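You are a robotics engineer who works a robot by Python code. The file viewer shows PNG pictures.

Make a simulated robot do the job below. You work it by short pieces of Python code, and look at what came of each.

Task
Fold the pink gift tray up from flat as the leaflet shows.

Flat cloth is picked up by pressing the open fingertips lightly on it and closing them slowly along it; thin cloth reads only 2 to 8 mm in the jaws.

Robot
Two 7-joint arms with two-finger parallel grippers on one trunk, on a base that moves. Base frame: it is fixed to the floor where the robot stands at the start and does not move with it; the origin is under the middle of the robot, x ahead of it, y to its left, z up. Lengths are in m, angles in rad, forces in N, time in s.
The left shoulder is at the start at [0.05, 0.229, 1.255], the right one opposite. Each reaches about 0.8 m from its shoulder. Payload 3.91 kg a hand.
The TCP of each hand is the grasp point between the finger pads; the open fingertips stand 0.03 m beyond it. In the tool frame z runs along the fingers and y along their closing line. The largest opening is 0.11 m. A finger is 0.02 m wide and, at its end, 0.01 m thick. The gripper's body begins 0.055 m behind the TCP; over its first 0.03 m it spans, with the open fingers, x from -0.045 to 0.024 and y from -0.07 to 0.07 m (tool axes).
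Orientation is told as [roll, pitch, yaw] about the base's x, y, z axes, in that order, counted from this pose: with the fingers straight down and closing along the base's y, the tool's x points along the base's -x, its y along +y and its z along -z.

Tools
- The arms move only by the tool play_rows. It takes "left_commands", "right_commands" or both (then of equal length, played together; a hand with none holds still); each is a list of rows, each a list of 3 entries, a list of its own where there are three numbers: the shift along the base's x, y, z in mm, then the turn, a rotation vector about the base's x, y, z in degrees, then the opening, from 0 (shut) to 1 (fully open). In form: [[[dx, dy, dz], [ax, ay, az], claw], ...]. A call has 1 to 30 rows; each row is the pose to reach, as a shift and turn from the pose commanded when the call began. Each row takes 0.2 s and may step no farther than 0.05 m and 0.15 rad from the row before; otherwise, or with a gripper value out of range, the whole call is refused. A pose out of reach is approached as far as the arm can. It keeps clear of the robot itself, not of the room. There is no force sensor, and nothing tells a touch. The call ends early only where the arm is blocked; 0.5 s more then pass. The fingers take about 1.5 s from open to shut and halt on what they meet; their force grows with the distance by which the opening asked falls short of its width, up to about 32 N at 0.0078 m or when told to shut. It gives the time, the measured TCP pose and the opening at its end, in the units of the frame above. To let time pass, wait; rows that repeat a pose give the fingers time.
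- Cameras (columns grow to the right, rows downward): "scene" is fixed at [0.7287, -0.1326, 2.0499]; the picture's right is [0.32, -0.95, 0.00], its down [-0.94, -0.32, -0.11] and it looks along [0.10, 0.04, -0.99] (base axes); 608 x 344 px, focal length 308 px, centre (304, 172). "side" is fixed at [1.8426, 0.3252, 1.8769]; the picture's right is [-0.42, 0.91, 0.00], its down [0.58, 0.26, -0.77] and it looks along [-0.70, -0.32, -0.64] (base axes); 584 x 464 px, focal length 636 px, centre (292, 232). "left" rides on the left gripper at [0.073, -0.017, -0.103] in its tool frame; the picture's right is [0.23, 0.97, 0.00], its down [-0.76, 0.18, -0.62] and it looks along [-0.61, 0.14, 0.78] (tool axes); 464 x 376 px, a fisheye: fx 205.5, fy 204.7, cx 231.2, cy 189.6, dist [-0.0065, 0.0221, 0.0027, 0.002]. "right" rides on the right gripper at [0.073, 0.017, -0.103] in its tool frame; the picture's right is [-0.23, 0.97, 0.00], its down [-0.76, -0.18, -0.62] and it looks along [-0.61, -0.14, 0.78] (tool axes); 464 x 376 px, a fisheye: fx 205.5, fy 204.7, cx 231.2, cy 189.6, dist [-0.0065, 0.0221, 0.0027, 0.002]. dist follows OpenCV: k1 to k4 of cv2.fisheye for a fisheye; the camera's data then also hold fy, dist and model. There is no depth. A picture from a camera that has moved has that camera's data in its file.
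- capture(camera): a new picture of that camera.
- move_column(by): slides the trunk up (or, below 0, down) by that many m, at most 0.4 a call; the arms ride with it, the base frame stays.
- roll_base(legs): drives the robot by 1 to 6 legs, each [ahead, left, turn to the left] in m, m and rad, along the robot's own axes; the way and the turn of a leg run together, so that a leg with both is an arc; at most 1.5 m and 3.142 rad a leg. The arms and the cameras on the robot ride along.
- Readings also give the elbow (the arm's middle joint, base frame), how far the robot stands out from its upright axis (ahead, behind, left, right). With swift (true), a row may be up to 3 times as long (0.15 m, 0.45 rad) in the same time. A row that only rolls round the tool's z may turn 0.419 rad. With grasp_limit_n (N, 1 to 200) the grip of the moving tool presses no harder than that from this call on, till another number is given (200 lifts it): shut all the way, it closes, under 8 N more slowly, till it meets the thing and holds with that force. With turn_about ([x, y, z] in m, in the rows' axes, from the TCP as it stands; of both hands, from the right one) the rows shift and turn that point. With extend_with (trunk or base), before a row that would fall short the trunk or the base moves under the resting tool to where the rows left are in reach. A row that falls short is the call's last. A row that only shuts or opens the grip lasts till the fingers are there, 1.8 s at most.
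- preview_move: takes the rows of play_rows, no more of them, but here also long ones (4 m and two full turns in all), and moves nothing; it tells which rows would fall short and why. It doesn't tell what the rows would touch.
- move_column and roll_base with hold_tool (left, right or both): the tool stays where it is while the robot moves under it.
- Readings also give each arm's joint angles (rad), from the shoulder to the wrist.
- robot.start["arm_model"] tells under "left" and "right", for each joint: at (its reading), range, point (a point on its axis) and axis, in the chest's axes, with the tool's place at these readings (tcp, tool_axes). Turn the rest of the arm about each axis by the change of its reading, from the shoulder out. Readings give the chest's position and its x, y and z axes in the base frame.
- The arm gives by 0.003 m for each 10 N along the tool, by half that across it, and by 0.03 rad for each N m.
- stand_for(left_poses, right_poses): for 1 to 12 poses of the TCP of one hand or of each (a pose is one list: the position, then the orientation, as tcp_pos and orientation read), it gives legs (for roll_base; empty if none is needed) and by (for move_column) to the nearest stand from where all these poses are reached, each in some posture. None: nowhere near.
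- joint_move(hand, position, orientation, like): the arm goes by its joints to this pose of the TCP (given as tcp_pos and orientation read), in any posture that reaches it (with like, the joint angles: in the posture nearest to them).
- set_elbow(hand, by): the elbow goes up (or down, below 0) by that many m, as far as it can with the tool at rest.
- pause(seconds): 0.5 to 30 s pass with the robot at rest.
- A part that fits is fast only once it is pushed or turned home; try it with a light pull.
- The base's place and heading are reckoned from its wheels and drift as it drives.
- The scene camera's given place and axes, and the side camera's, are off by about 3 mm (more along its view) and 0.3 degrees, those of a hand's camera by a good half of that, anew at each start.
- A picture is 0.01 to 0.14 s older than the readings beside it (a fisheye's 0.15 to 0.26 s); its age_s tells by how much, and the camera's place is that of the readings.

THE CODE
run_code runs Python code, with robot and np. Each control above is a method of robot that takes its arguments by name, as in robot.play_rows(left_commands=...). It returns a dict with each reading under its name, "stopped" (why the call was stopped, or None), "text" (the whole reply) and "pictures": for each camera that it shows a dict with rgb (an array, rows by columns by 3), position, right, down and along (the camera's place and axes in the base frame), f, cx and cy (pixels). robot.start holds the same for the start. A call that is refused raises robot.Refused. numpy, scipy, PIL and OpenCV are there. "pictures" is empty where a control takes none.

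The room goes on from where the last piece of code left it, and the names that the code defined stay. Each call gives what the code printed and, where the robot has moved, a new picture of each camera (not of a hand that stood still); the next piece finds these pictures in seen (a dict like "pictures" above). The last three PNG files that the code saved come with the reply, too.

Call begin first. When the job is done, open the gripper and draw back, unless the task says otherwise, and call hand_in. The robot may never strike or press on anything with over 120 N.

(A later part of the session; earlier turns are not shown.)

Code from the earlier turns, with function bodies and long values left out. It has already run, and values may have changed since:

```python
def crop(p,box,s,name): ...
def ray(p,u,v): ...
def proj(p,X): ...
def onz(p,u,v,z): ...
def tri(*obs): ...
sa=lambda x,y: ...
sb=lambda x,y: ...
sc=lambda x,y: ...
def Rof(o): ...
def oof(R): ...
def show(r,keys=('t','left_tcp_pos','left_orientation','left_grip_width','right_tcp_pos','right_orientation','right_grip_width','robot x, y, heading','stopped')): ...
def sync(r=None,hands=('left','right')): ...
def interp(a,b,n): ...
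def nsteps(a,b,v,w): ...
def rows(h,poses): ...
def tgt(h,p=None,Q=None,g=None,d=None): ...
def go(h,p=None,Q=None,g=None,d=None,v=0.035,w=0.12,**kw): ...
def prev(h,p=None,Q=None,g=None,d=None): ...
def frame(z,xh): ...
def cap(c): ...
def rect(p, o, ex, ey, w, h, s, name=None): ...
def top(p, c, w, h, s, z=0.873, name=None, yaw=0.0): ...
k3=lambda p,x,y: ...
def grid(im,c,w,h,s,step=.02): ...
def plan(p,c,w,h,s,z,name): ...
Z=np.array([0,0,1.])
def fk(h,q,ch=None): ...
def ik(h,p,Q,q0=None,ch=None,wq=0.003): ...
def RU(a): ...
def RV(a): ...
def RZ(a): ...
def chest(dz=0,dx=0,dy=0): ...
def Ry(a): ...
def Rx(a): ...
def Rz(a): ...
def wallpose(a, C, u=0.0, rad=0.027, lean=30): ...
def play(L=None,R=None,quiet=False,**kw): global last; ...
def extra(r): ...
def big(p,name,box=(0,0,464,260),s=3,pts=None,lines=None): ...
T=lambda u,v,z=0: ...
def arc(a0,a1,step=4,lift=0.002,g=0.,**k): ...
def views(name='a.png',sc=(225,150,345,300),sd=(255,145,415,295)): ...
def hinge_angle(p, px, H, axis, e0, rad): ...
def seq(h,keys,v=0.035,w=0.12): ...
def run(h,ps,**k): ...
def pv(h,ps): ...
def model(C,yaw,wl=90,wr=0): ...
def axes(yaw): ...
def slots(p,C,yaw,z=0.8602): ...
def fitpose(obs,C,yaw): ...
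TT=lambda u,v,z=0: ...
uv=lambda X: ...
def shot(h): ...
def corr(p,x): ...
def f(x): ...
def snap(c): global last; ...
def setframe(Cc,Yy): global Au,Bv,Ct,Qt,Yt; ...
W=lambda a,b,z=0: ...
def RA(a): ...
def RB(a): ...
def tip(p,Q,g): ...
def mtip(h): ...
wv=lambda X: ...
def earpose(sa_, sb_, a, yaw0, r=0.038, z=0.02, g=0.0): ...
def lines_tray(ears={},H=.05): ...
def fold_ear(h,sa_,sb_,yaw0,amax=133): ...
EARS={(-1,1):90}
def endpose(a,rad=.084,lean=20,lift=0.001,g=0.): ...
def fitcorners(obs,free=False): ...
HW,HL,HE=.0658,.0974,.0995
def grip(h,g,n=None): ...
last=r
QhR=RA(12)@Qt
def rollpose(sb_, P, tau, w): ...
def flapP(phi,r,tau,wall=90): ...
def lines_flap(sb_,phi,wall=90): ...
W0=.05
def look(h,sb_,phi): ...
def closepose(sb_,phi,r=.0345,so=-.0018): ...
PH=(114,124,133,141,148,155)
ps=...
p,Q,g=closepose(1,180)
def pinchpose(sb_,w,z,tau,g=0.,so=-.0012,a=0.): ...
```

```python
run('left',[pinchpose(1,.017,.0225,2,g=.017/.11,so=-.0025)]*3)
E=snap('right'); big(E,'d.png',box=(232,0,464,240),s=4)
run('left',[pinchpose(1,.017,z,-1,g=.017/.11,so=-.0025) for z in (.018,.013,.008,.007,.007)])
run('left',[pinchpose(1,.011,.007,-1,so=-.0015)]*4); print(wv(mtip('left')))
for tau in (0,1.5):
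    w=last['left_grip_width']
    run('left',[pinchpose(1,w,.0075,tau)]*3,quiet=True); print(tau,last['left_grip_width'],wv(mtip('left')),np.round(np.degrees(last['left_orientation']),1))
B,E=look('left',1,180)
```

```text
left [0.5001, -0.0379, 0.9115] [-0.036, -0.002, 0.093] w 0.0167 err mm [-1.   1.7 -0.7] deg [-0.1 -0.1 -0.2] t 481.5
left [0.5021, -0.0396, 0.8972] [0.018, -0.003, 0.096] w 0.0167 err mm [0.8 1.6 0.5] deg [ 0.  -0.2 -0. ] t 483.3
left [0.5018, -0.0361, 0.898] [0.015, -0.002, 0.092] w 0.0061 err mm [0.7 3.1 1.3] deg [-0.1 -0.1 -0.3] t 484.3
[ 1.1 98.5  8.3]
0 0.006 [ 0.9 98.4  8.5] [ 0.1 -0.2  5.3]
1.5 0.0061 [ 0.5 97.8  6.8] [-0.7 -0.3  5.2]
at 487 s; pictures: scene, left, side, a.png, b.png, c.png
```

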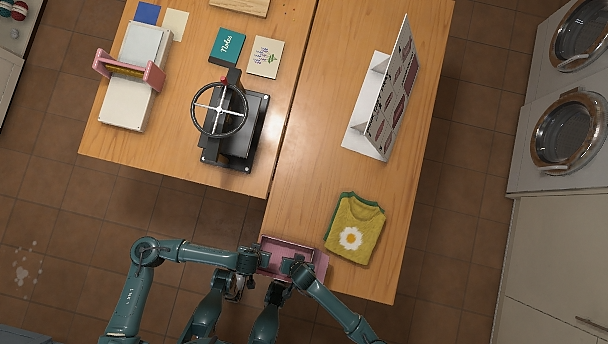

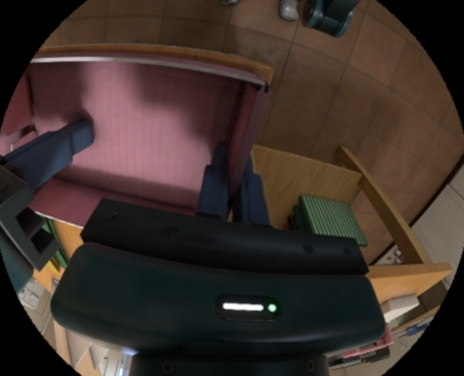

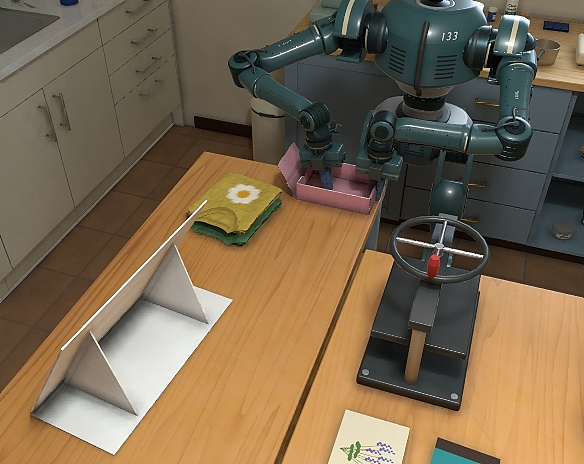

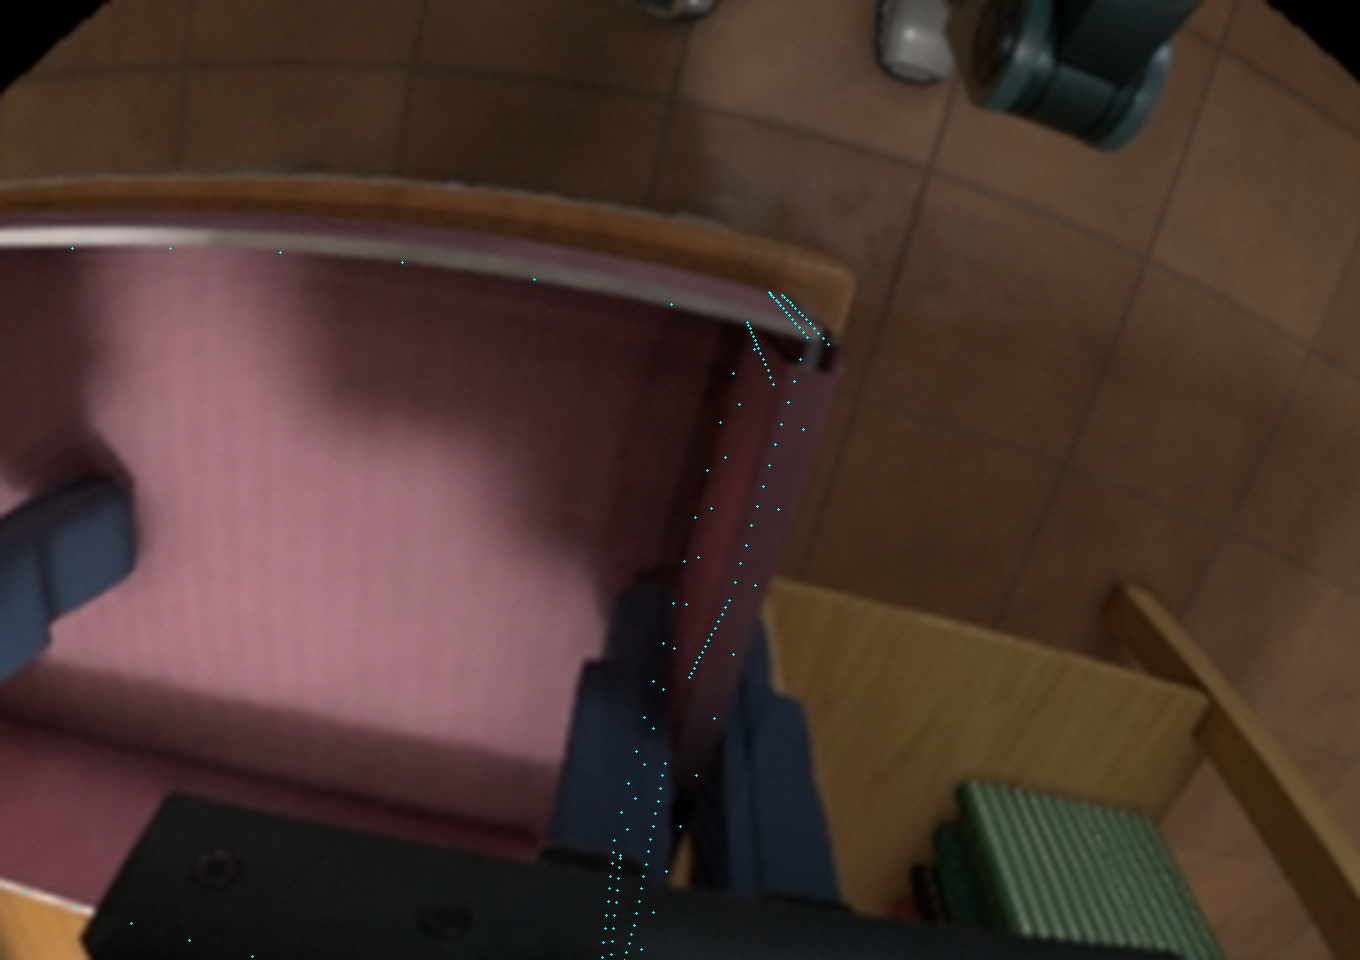

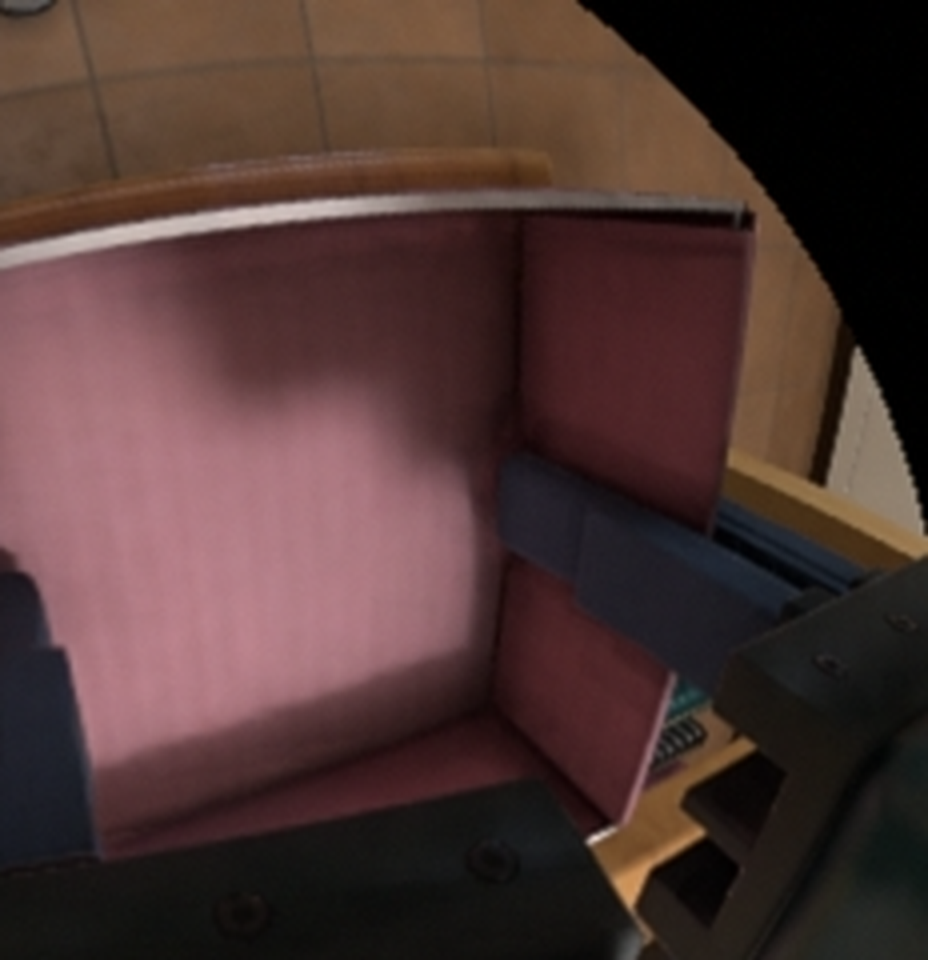

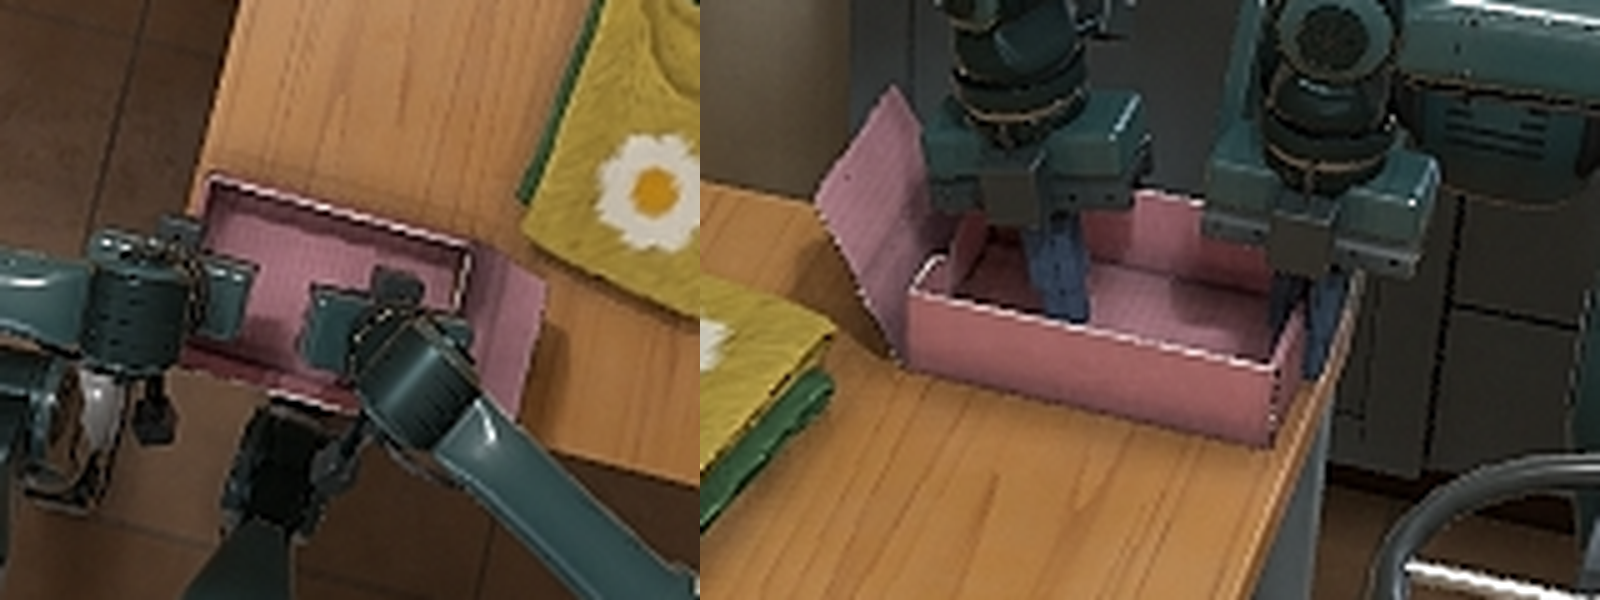

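```python
run('left',[pinchpose(1,.006,.0075,0,g=.25)]*3); grip('left',.25)
E=snap('right'); big(E,'d.png',box=(232,0,464,240),s=4)
go('left',d=Z*.065,v=.02)
robot.pause(seconds=2)
B,E=look('left',1,180)
```

```text
left [0.5006, -0.0355, 0.8969] [0.0, -0.003, 0.096] w 0.0279 err mm [-0.2  1.  -0.3] deg [ 0.  -0.2 -0. ] t 487.6
left grip 0.0279
left [0.5007, -0.0368, 0.9637] [-0.002, -0.003, 0.096] w 0.0279 err mm [-0.1 -0.3  1.5] deg [-0.1 -0.2 -0. ] t 490.1
at 493 s; pictures: scene, left, side, a.png, b.png, c.png
```

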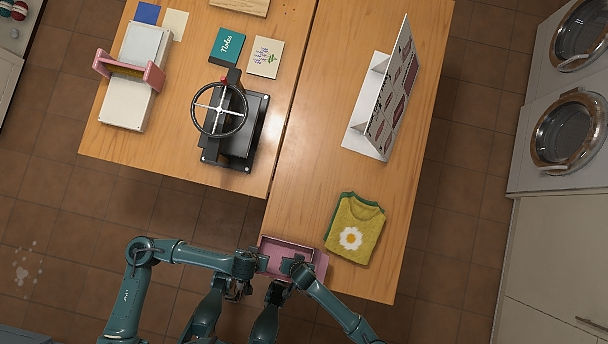

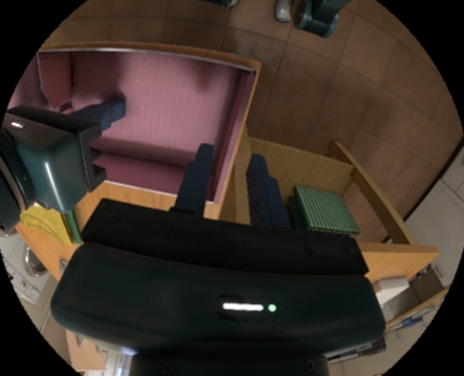

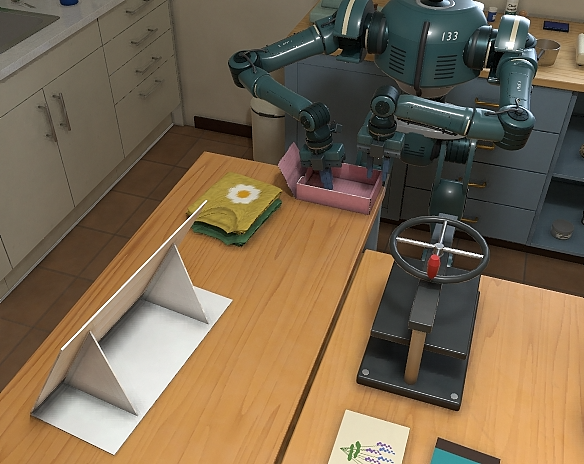

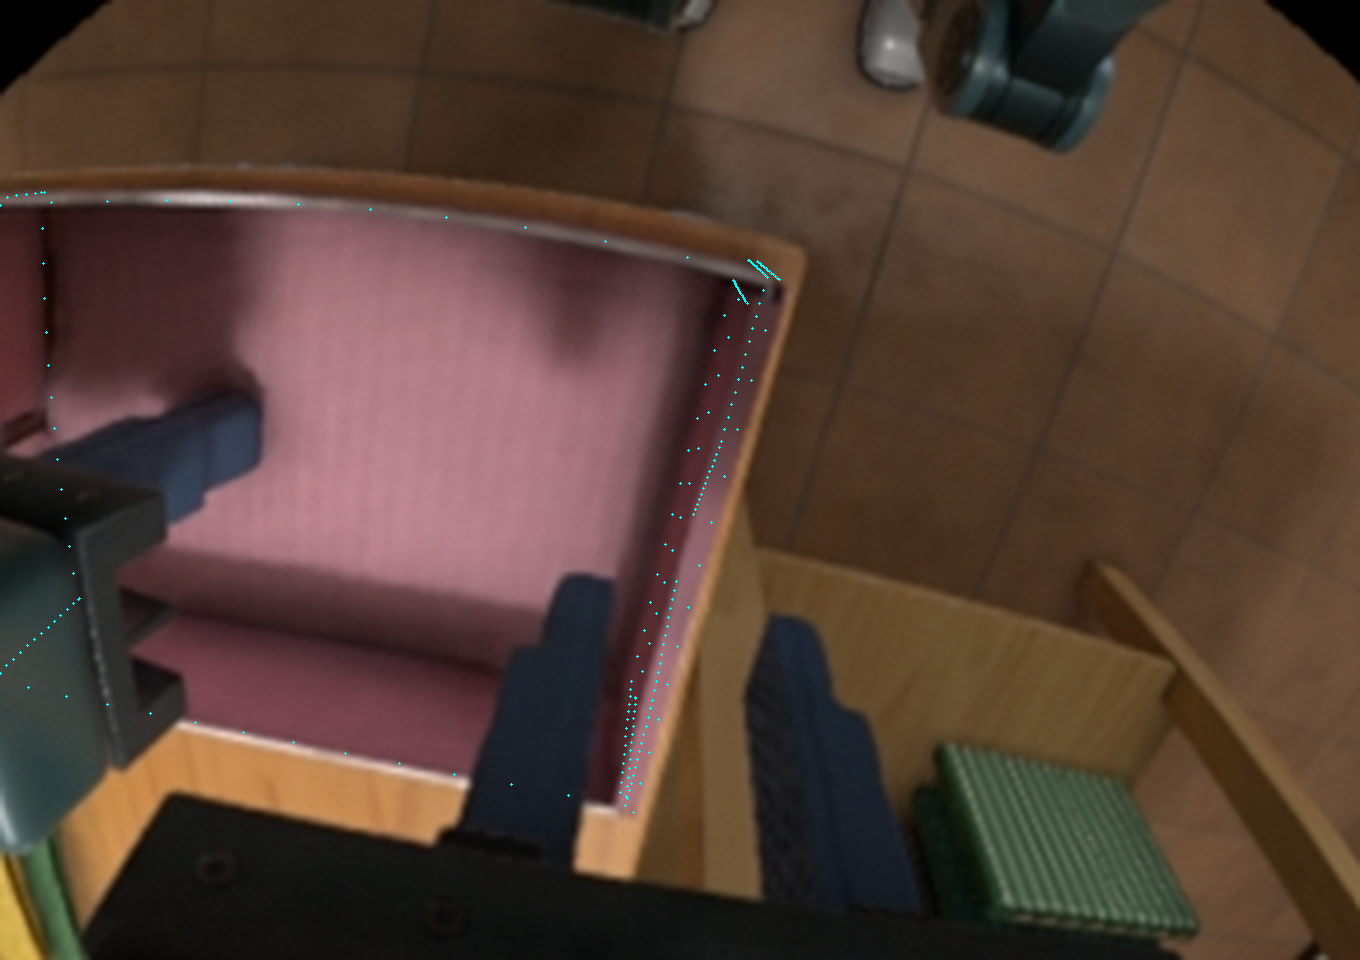

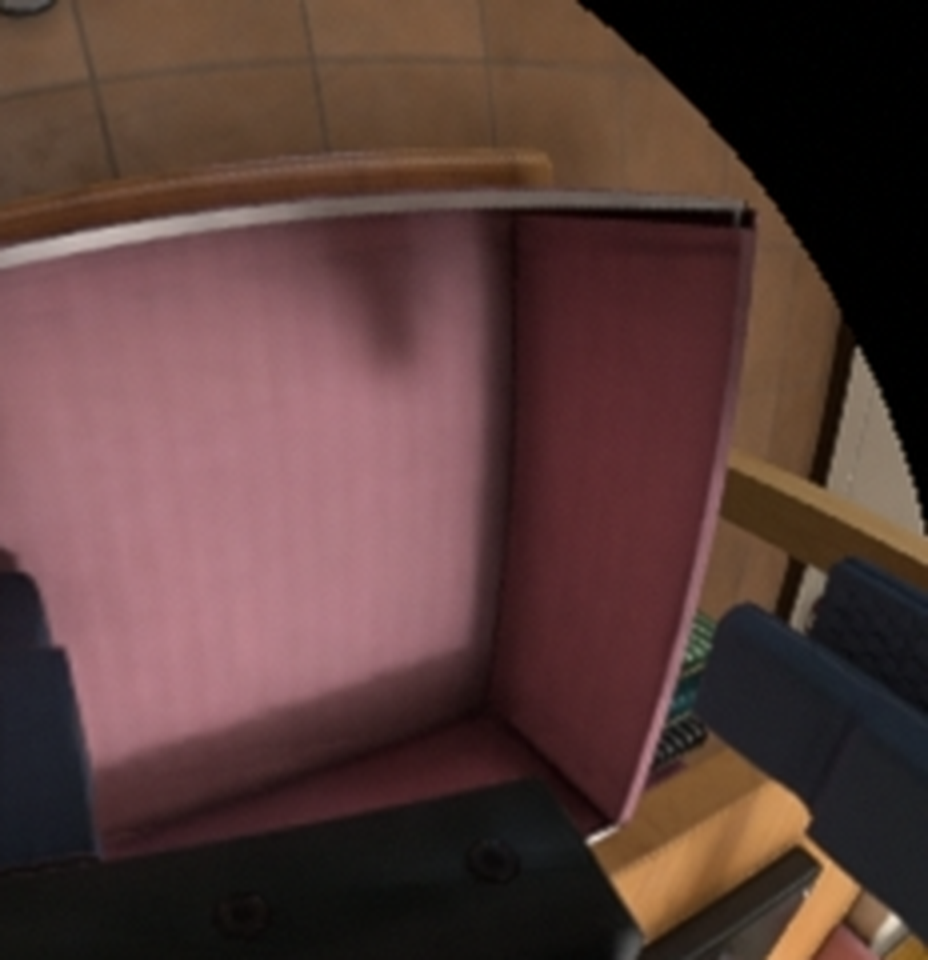

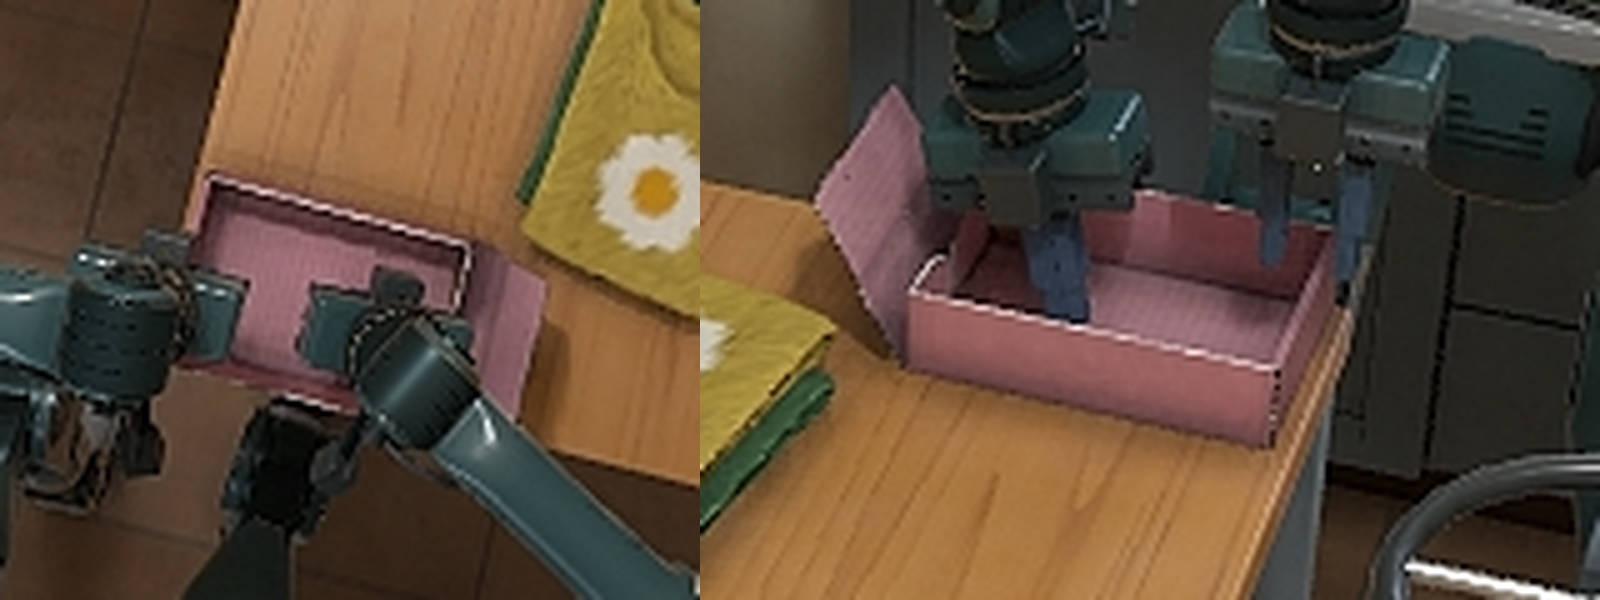

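```python
grip('left',0.,32)
run('right',seq('right',[tip(W(0,-.03,.02),QhR,0.),tip(W(0,-.035,.125),QhR,0.)],v=.025))
run('right',seq('right',[rollpose(-1,flapP(0,.095,30,52),30,W0)],v=.03))
QhL=RA(-15)@Qt
run('left',seq('left',[tip(W(0,.04,.075),QhL,0.)]))
run('left',seq('left',[tip(W(0,.035,.014),QhL,0.)],v=.02))
for z in (.007,.003,0.):
    run('left',[tip(W(0,.035,z),QhL,0.)]*2,quiet=True); print(z,wv(mtip('left')))
E=snap('right'); big(E,'a.png',lines=lines_tray(EARS)+lines_flap(-1,0,60))
B=snap('left'); big(B,'b.png',lines=lines_tray(EARS)+lines_flap(-1,0,60))
print(last['right_grip_width'],last['right_joint angles'])
```

```text
left grip 0.0
right [0.5155, -0.176, 1.0141] [0.212, 0.0, 0.087] w 0.0 err mm [ 1.3 -1.2  0.1] deg [ 0.1  0.  -0.5] t 496.0
right [0.5318, -0.37, 0.9833] [0.527, 0.004, 0.095] w 0.0497 err mm [-1.2 -1.  -3.9] deg [ 0.2  0.2 -0.1] t 497.9
left [0.5068, -0.0858, 0.9649] [-0.261, -0.005, 0.096] w 0.0 err mm [1.2 0.4 1.2] deg [ 0.1 -0.3 -0. ] t 498.9
left [0.5067, -0.0893, 0.9023] [-0.261, -0.003, 0.096] w 0.0 err mm [ 0.6  1.9 -0.4] deg [ 0.1 -0.2 -0. ] t 500.1
0.007 [ 0.9 37.5  6.6]
0.003 [ 0.1 34.5  5.3]
0.0 [ 0.1 34.4  4.8]
0.0497 [1.091, 1.45, -1.133, 1.756, -1.122, 1.407, -2.902]
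at 503 s; pictures: scene, right, left, side, a.png, b.png
```

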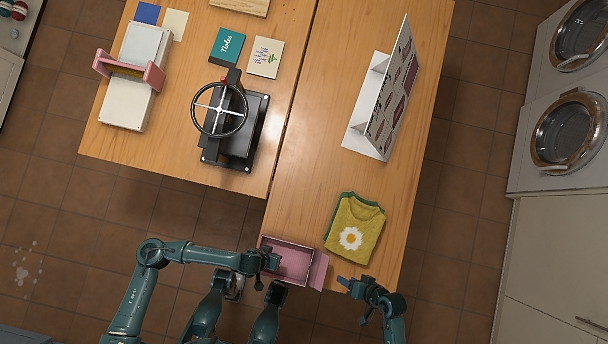

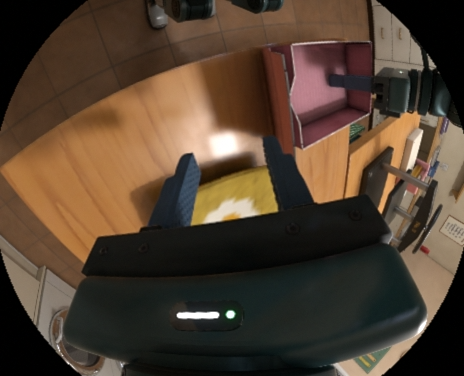

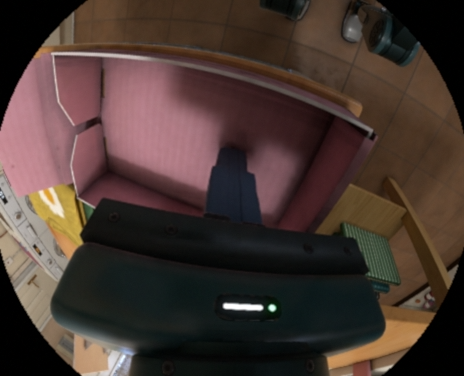

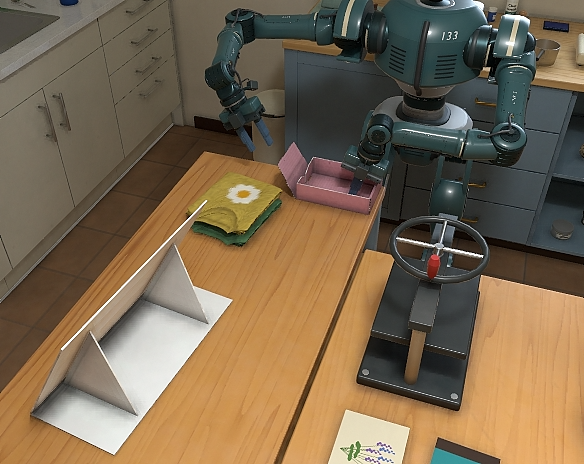

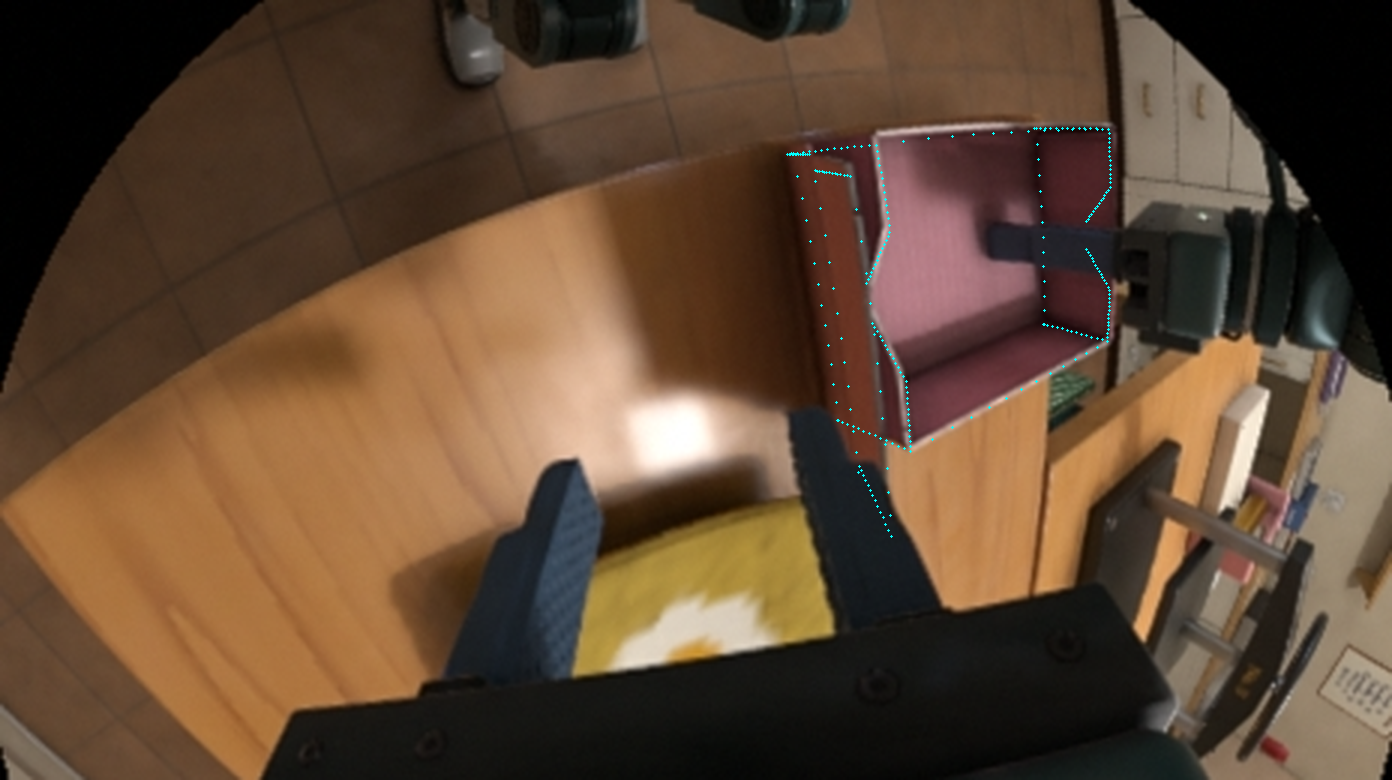

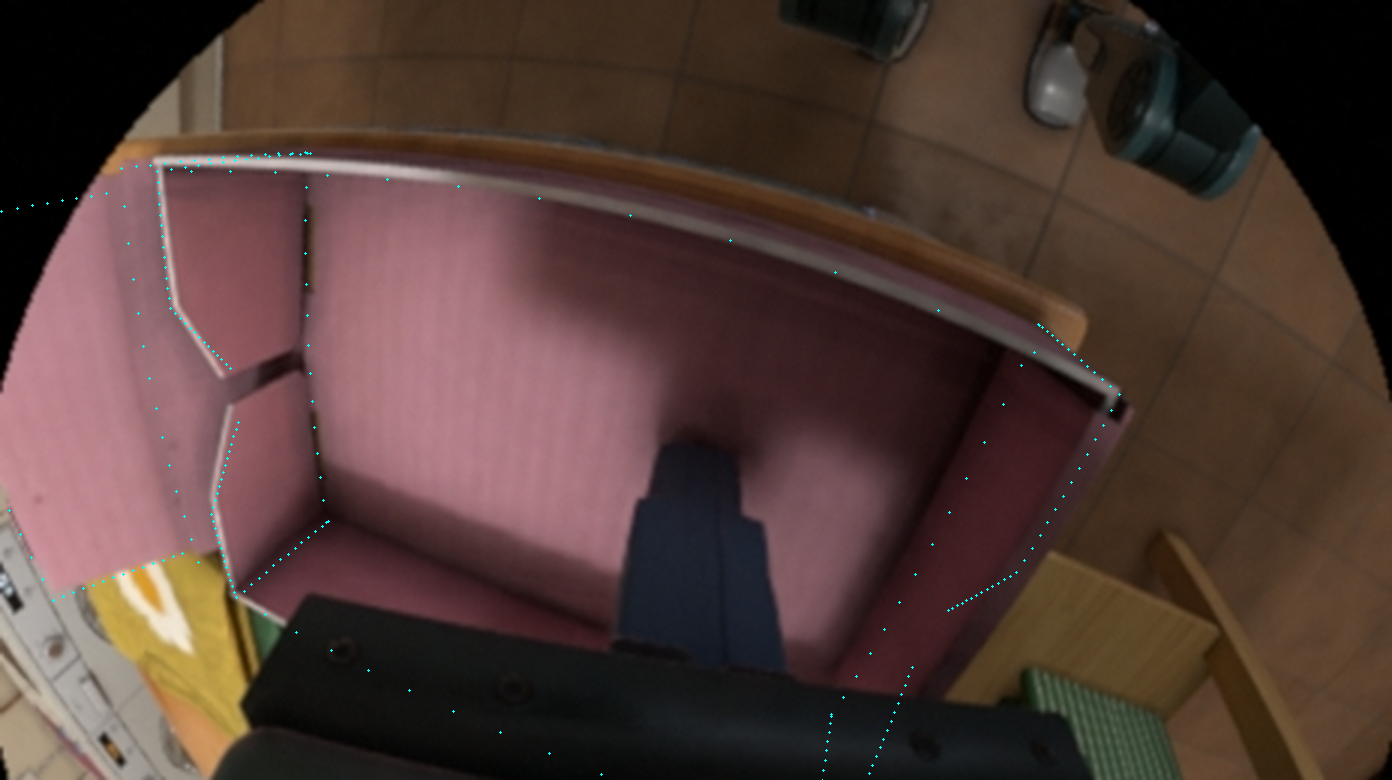

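```python
run('left',[tip(W(0,.035,.0015),QhL,0.)]*2,quiet=True)
setframe(Ct-Au*.001,Yt)
p1=seq('right',[rollpose(-1,flapP(0,.030,30,52),30,W0)],v=.015)
p2=[rollpose(-1,flapP(0,.030,30,wl),30,W0) for wl in np.linspace(52,90,9)[1:]]+[rollpose(-1,flapP(f_,.030+.004*f_/90,30),30,W0) for f_ in np.arange(6,61,6)]
p3=[rollpose(-1,flapP(f_,.030+.004*min(f_,100)/90,30),30,W0 if f_<88 else .046) for f_ in np.arange(66,103,6)]
pv('right',p1+p2+p3+[closepose(-1,f_) for f_ in PH+(169,180)])
run('right',p1,grasp_limit_n=20); print(last['right_joint angles'])
run('right',p2); print(last['right_joint angles'])
run('right',p3)
def look(h,sb_,phi):
    p=snap(h); big(p,'a.png',box=(60,0,400,240),s=4,lines=lines_tray(EARS)+lines_flap(sb_,phi))
    q=snap('right' if h=='left' else 'left'); big(q,'b.png',box=(232,0,464,240) if h=='left' else (0,0,232,240),s=4)
    views('c.png',sc=(230,200,370,320),sd=(235,125,415,245)); return p,q
E,B=look('right',-1,102)
```

```text
every row is in reach
right [0.528, -0.3297, 0.9343] [0.526, 0.003, 0.092] w 0.0497 err mm [-0.2 -0.4 -1.6] deg [ 0.1  0.2 -0.3] t 504.8
[1.037, 1.389, -1.225, 1.822, -1.199, 1.236, -2.847]
right [0.5195, -0.239, 0.9457] [0.528, 0.003, 0.09] w 0.0497 err mm [ 0.   0.5 -0.6] deg [ 0.2  0.2 -0.4] t 508.7
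[1.061, 1.248, -1.21, 1.986, -1.339, 1.194, -2.525]
right [0.5169, -0.2298, 0.9227] [0.528, 0.003, 0.09] w 0.0456 err mm [-1.7  0.6 -0.1] deg [ 0.2  0.2 -0.4] t 510.4
at 512 s; pictures: scene, right, side, a.png, b.png, c.png
```

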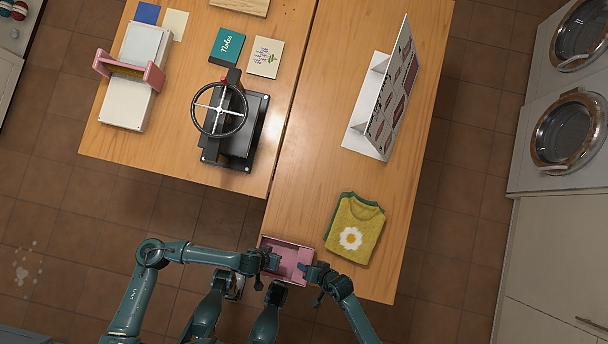

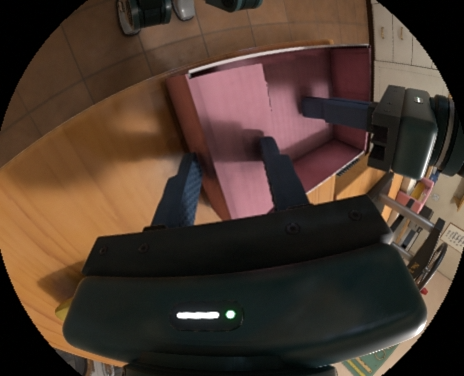

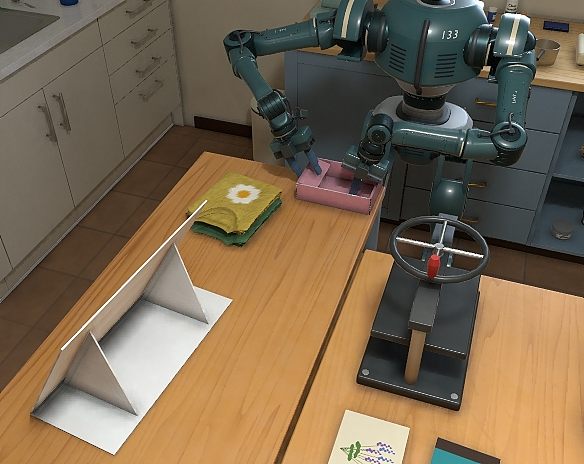

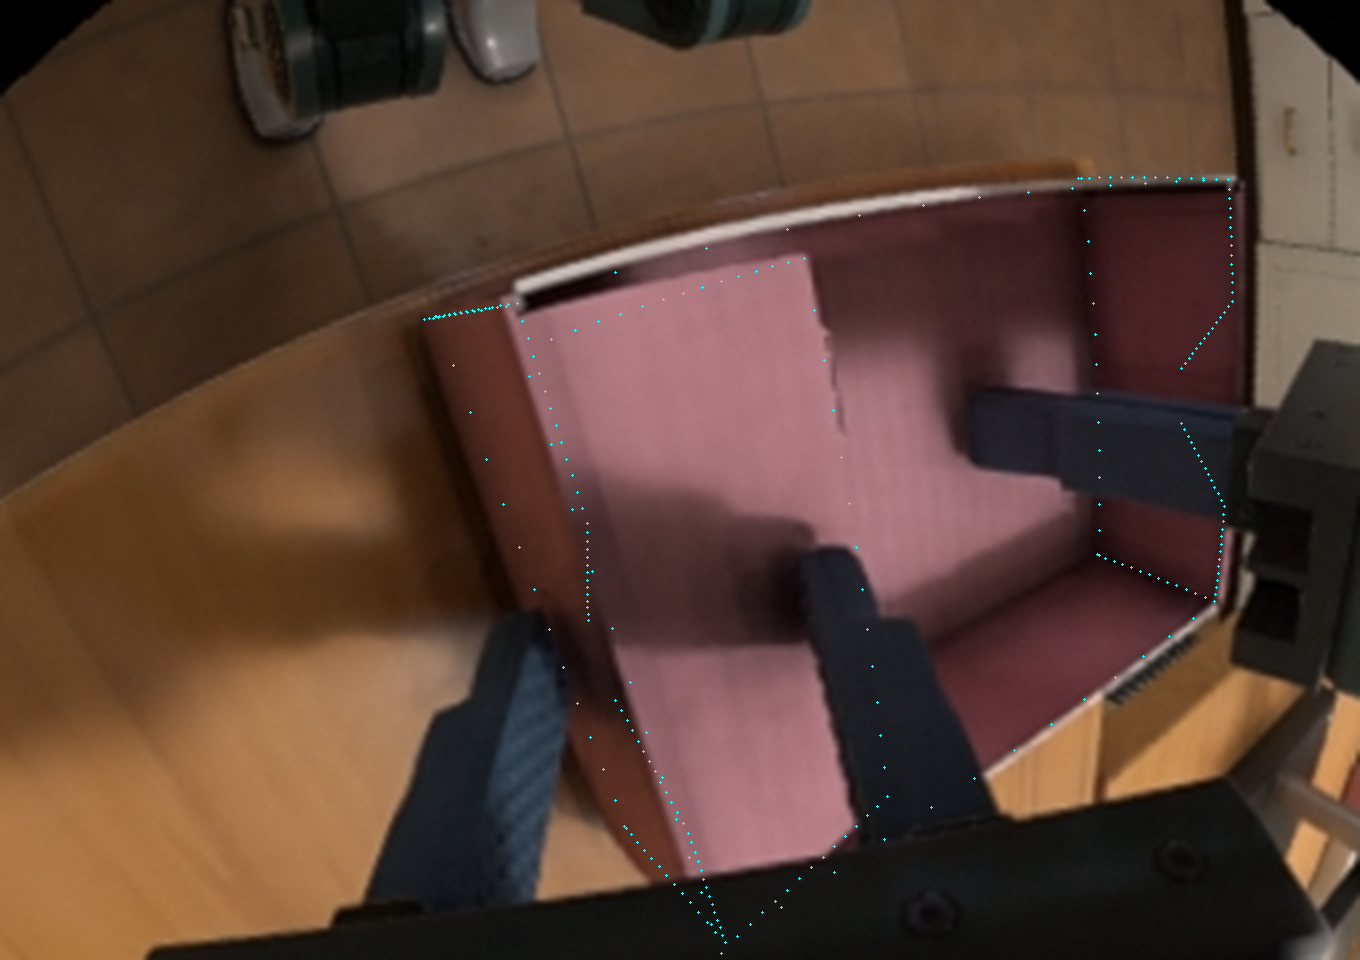

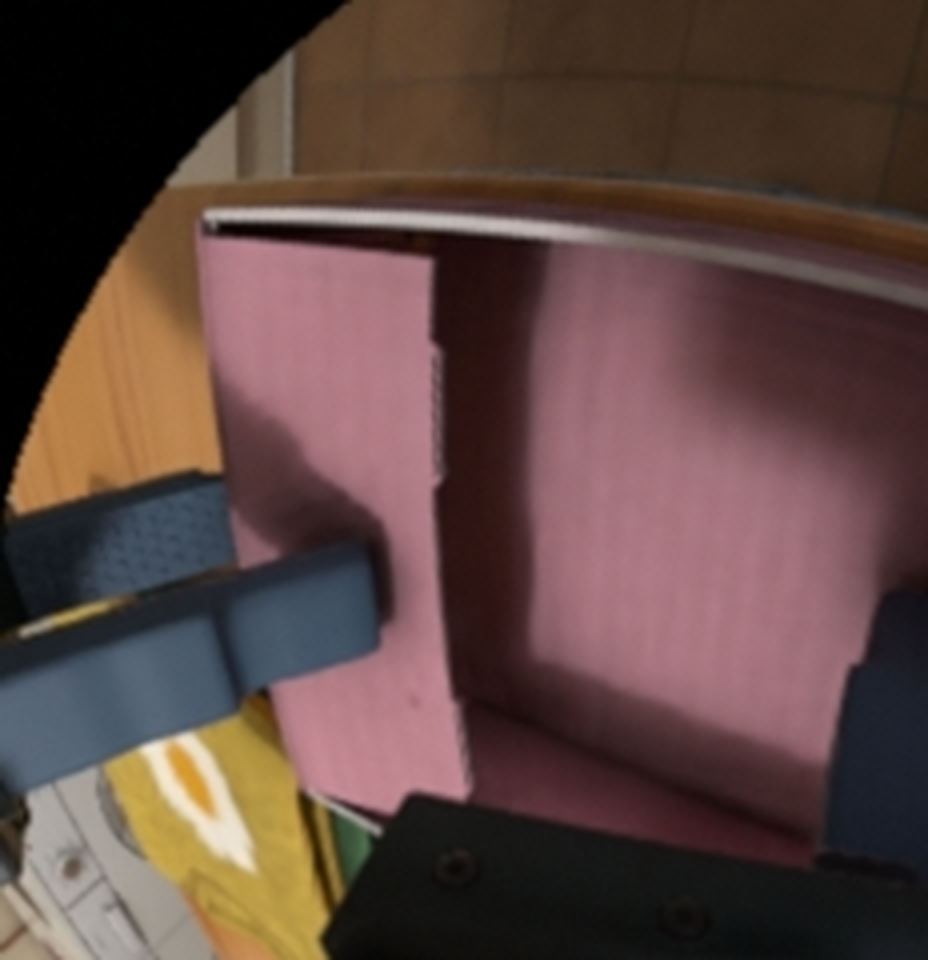

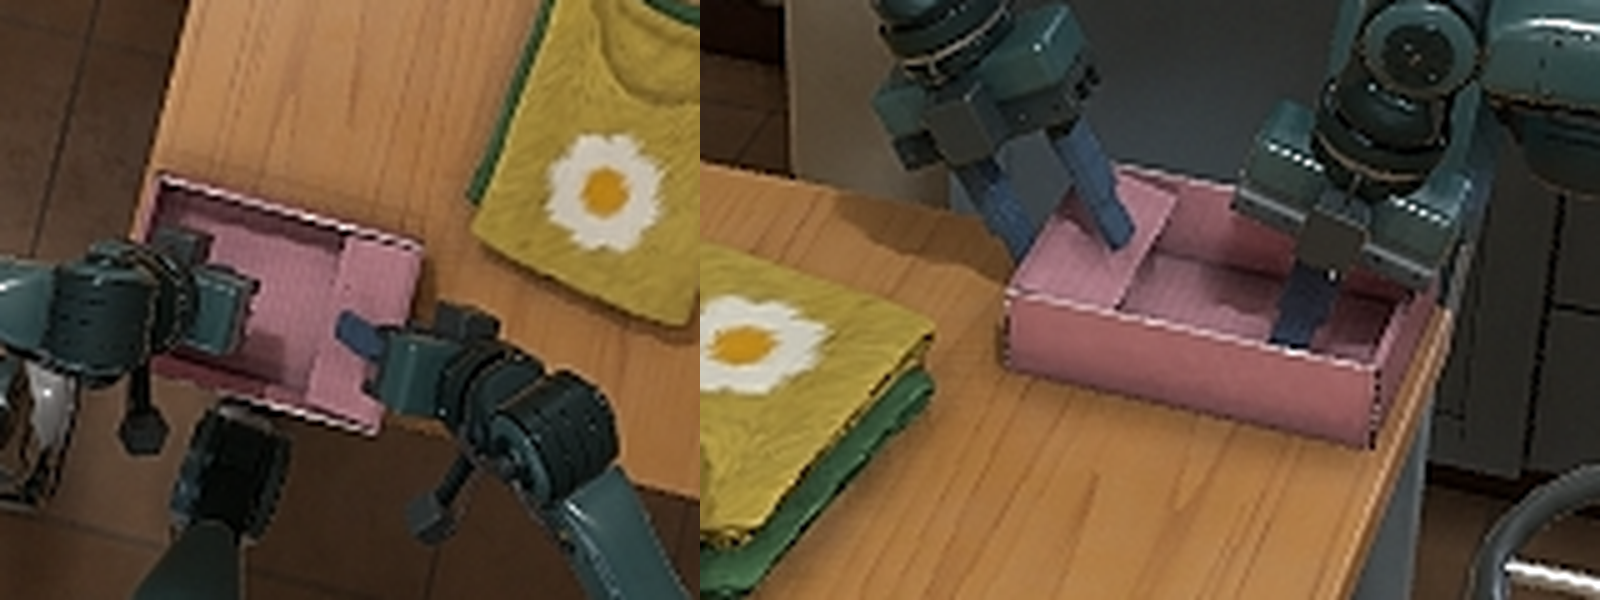

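```python
ps=[]
for f_ in PH: ps+=[closepose(-1,f_)]*3
run('right',ps)
run('right',[pinchpose(-1,.018,.0195,3,g=.018/.11,so=-.0018)]*3+[pinchpose(-1,.018,.0195,0,g=.018/.11,so=-.0018)]*2); print(wv(mtip('right')))
z0=mtip('right')[2]-Ct[2]; z0=min(max(z0,.0195),.022)
for tau in (1,3,5):
    w=last['right_grip_width']
    run('right',[pinchpose(-1,w-.002,z0+.0005,tau)]*3,quiet=True); print(tau,last['right_grip_width'],wv(mtip('right')),np.round(np.degrees(last['right_orientation']),1))
    if last['right_grip_width']<.009: break
E,B=look('right',-1,175)
```

```text
right [0.5161, -0.2283, 0.9107] [0.161, -0.005, 0.091] w 0.0218 err mm [-2.3  0.2  0.9] deg [ 0.4 -0.3 -0.3] t 515.3
right [0.5182, -0.2255, 0.9099] [-0.003, -0.002, 0.088] w 0.0183 err mm [0.1 0.2 0.7] deg [-0.2 -0.1 -0.5] t 516.5
[  0.1 -92.2  20.2]
1 0.0143 [ -0.9 -93.1  19.4] [1.4 0.  5.2]
3 0.0123 [  0.6 -93.6  20.1] [ 3.2 -0.1  5. ]
5 0.0104 [ -1.7 -94.4  20.7] [5.  0.1 5. ]
at 520 s; pictures: scene, right, side, a.png, b.png, c.png
```

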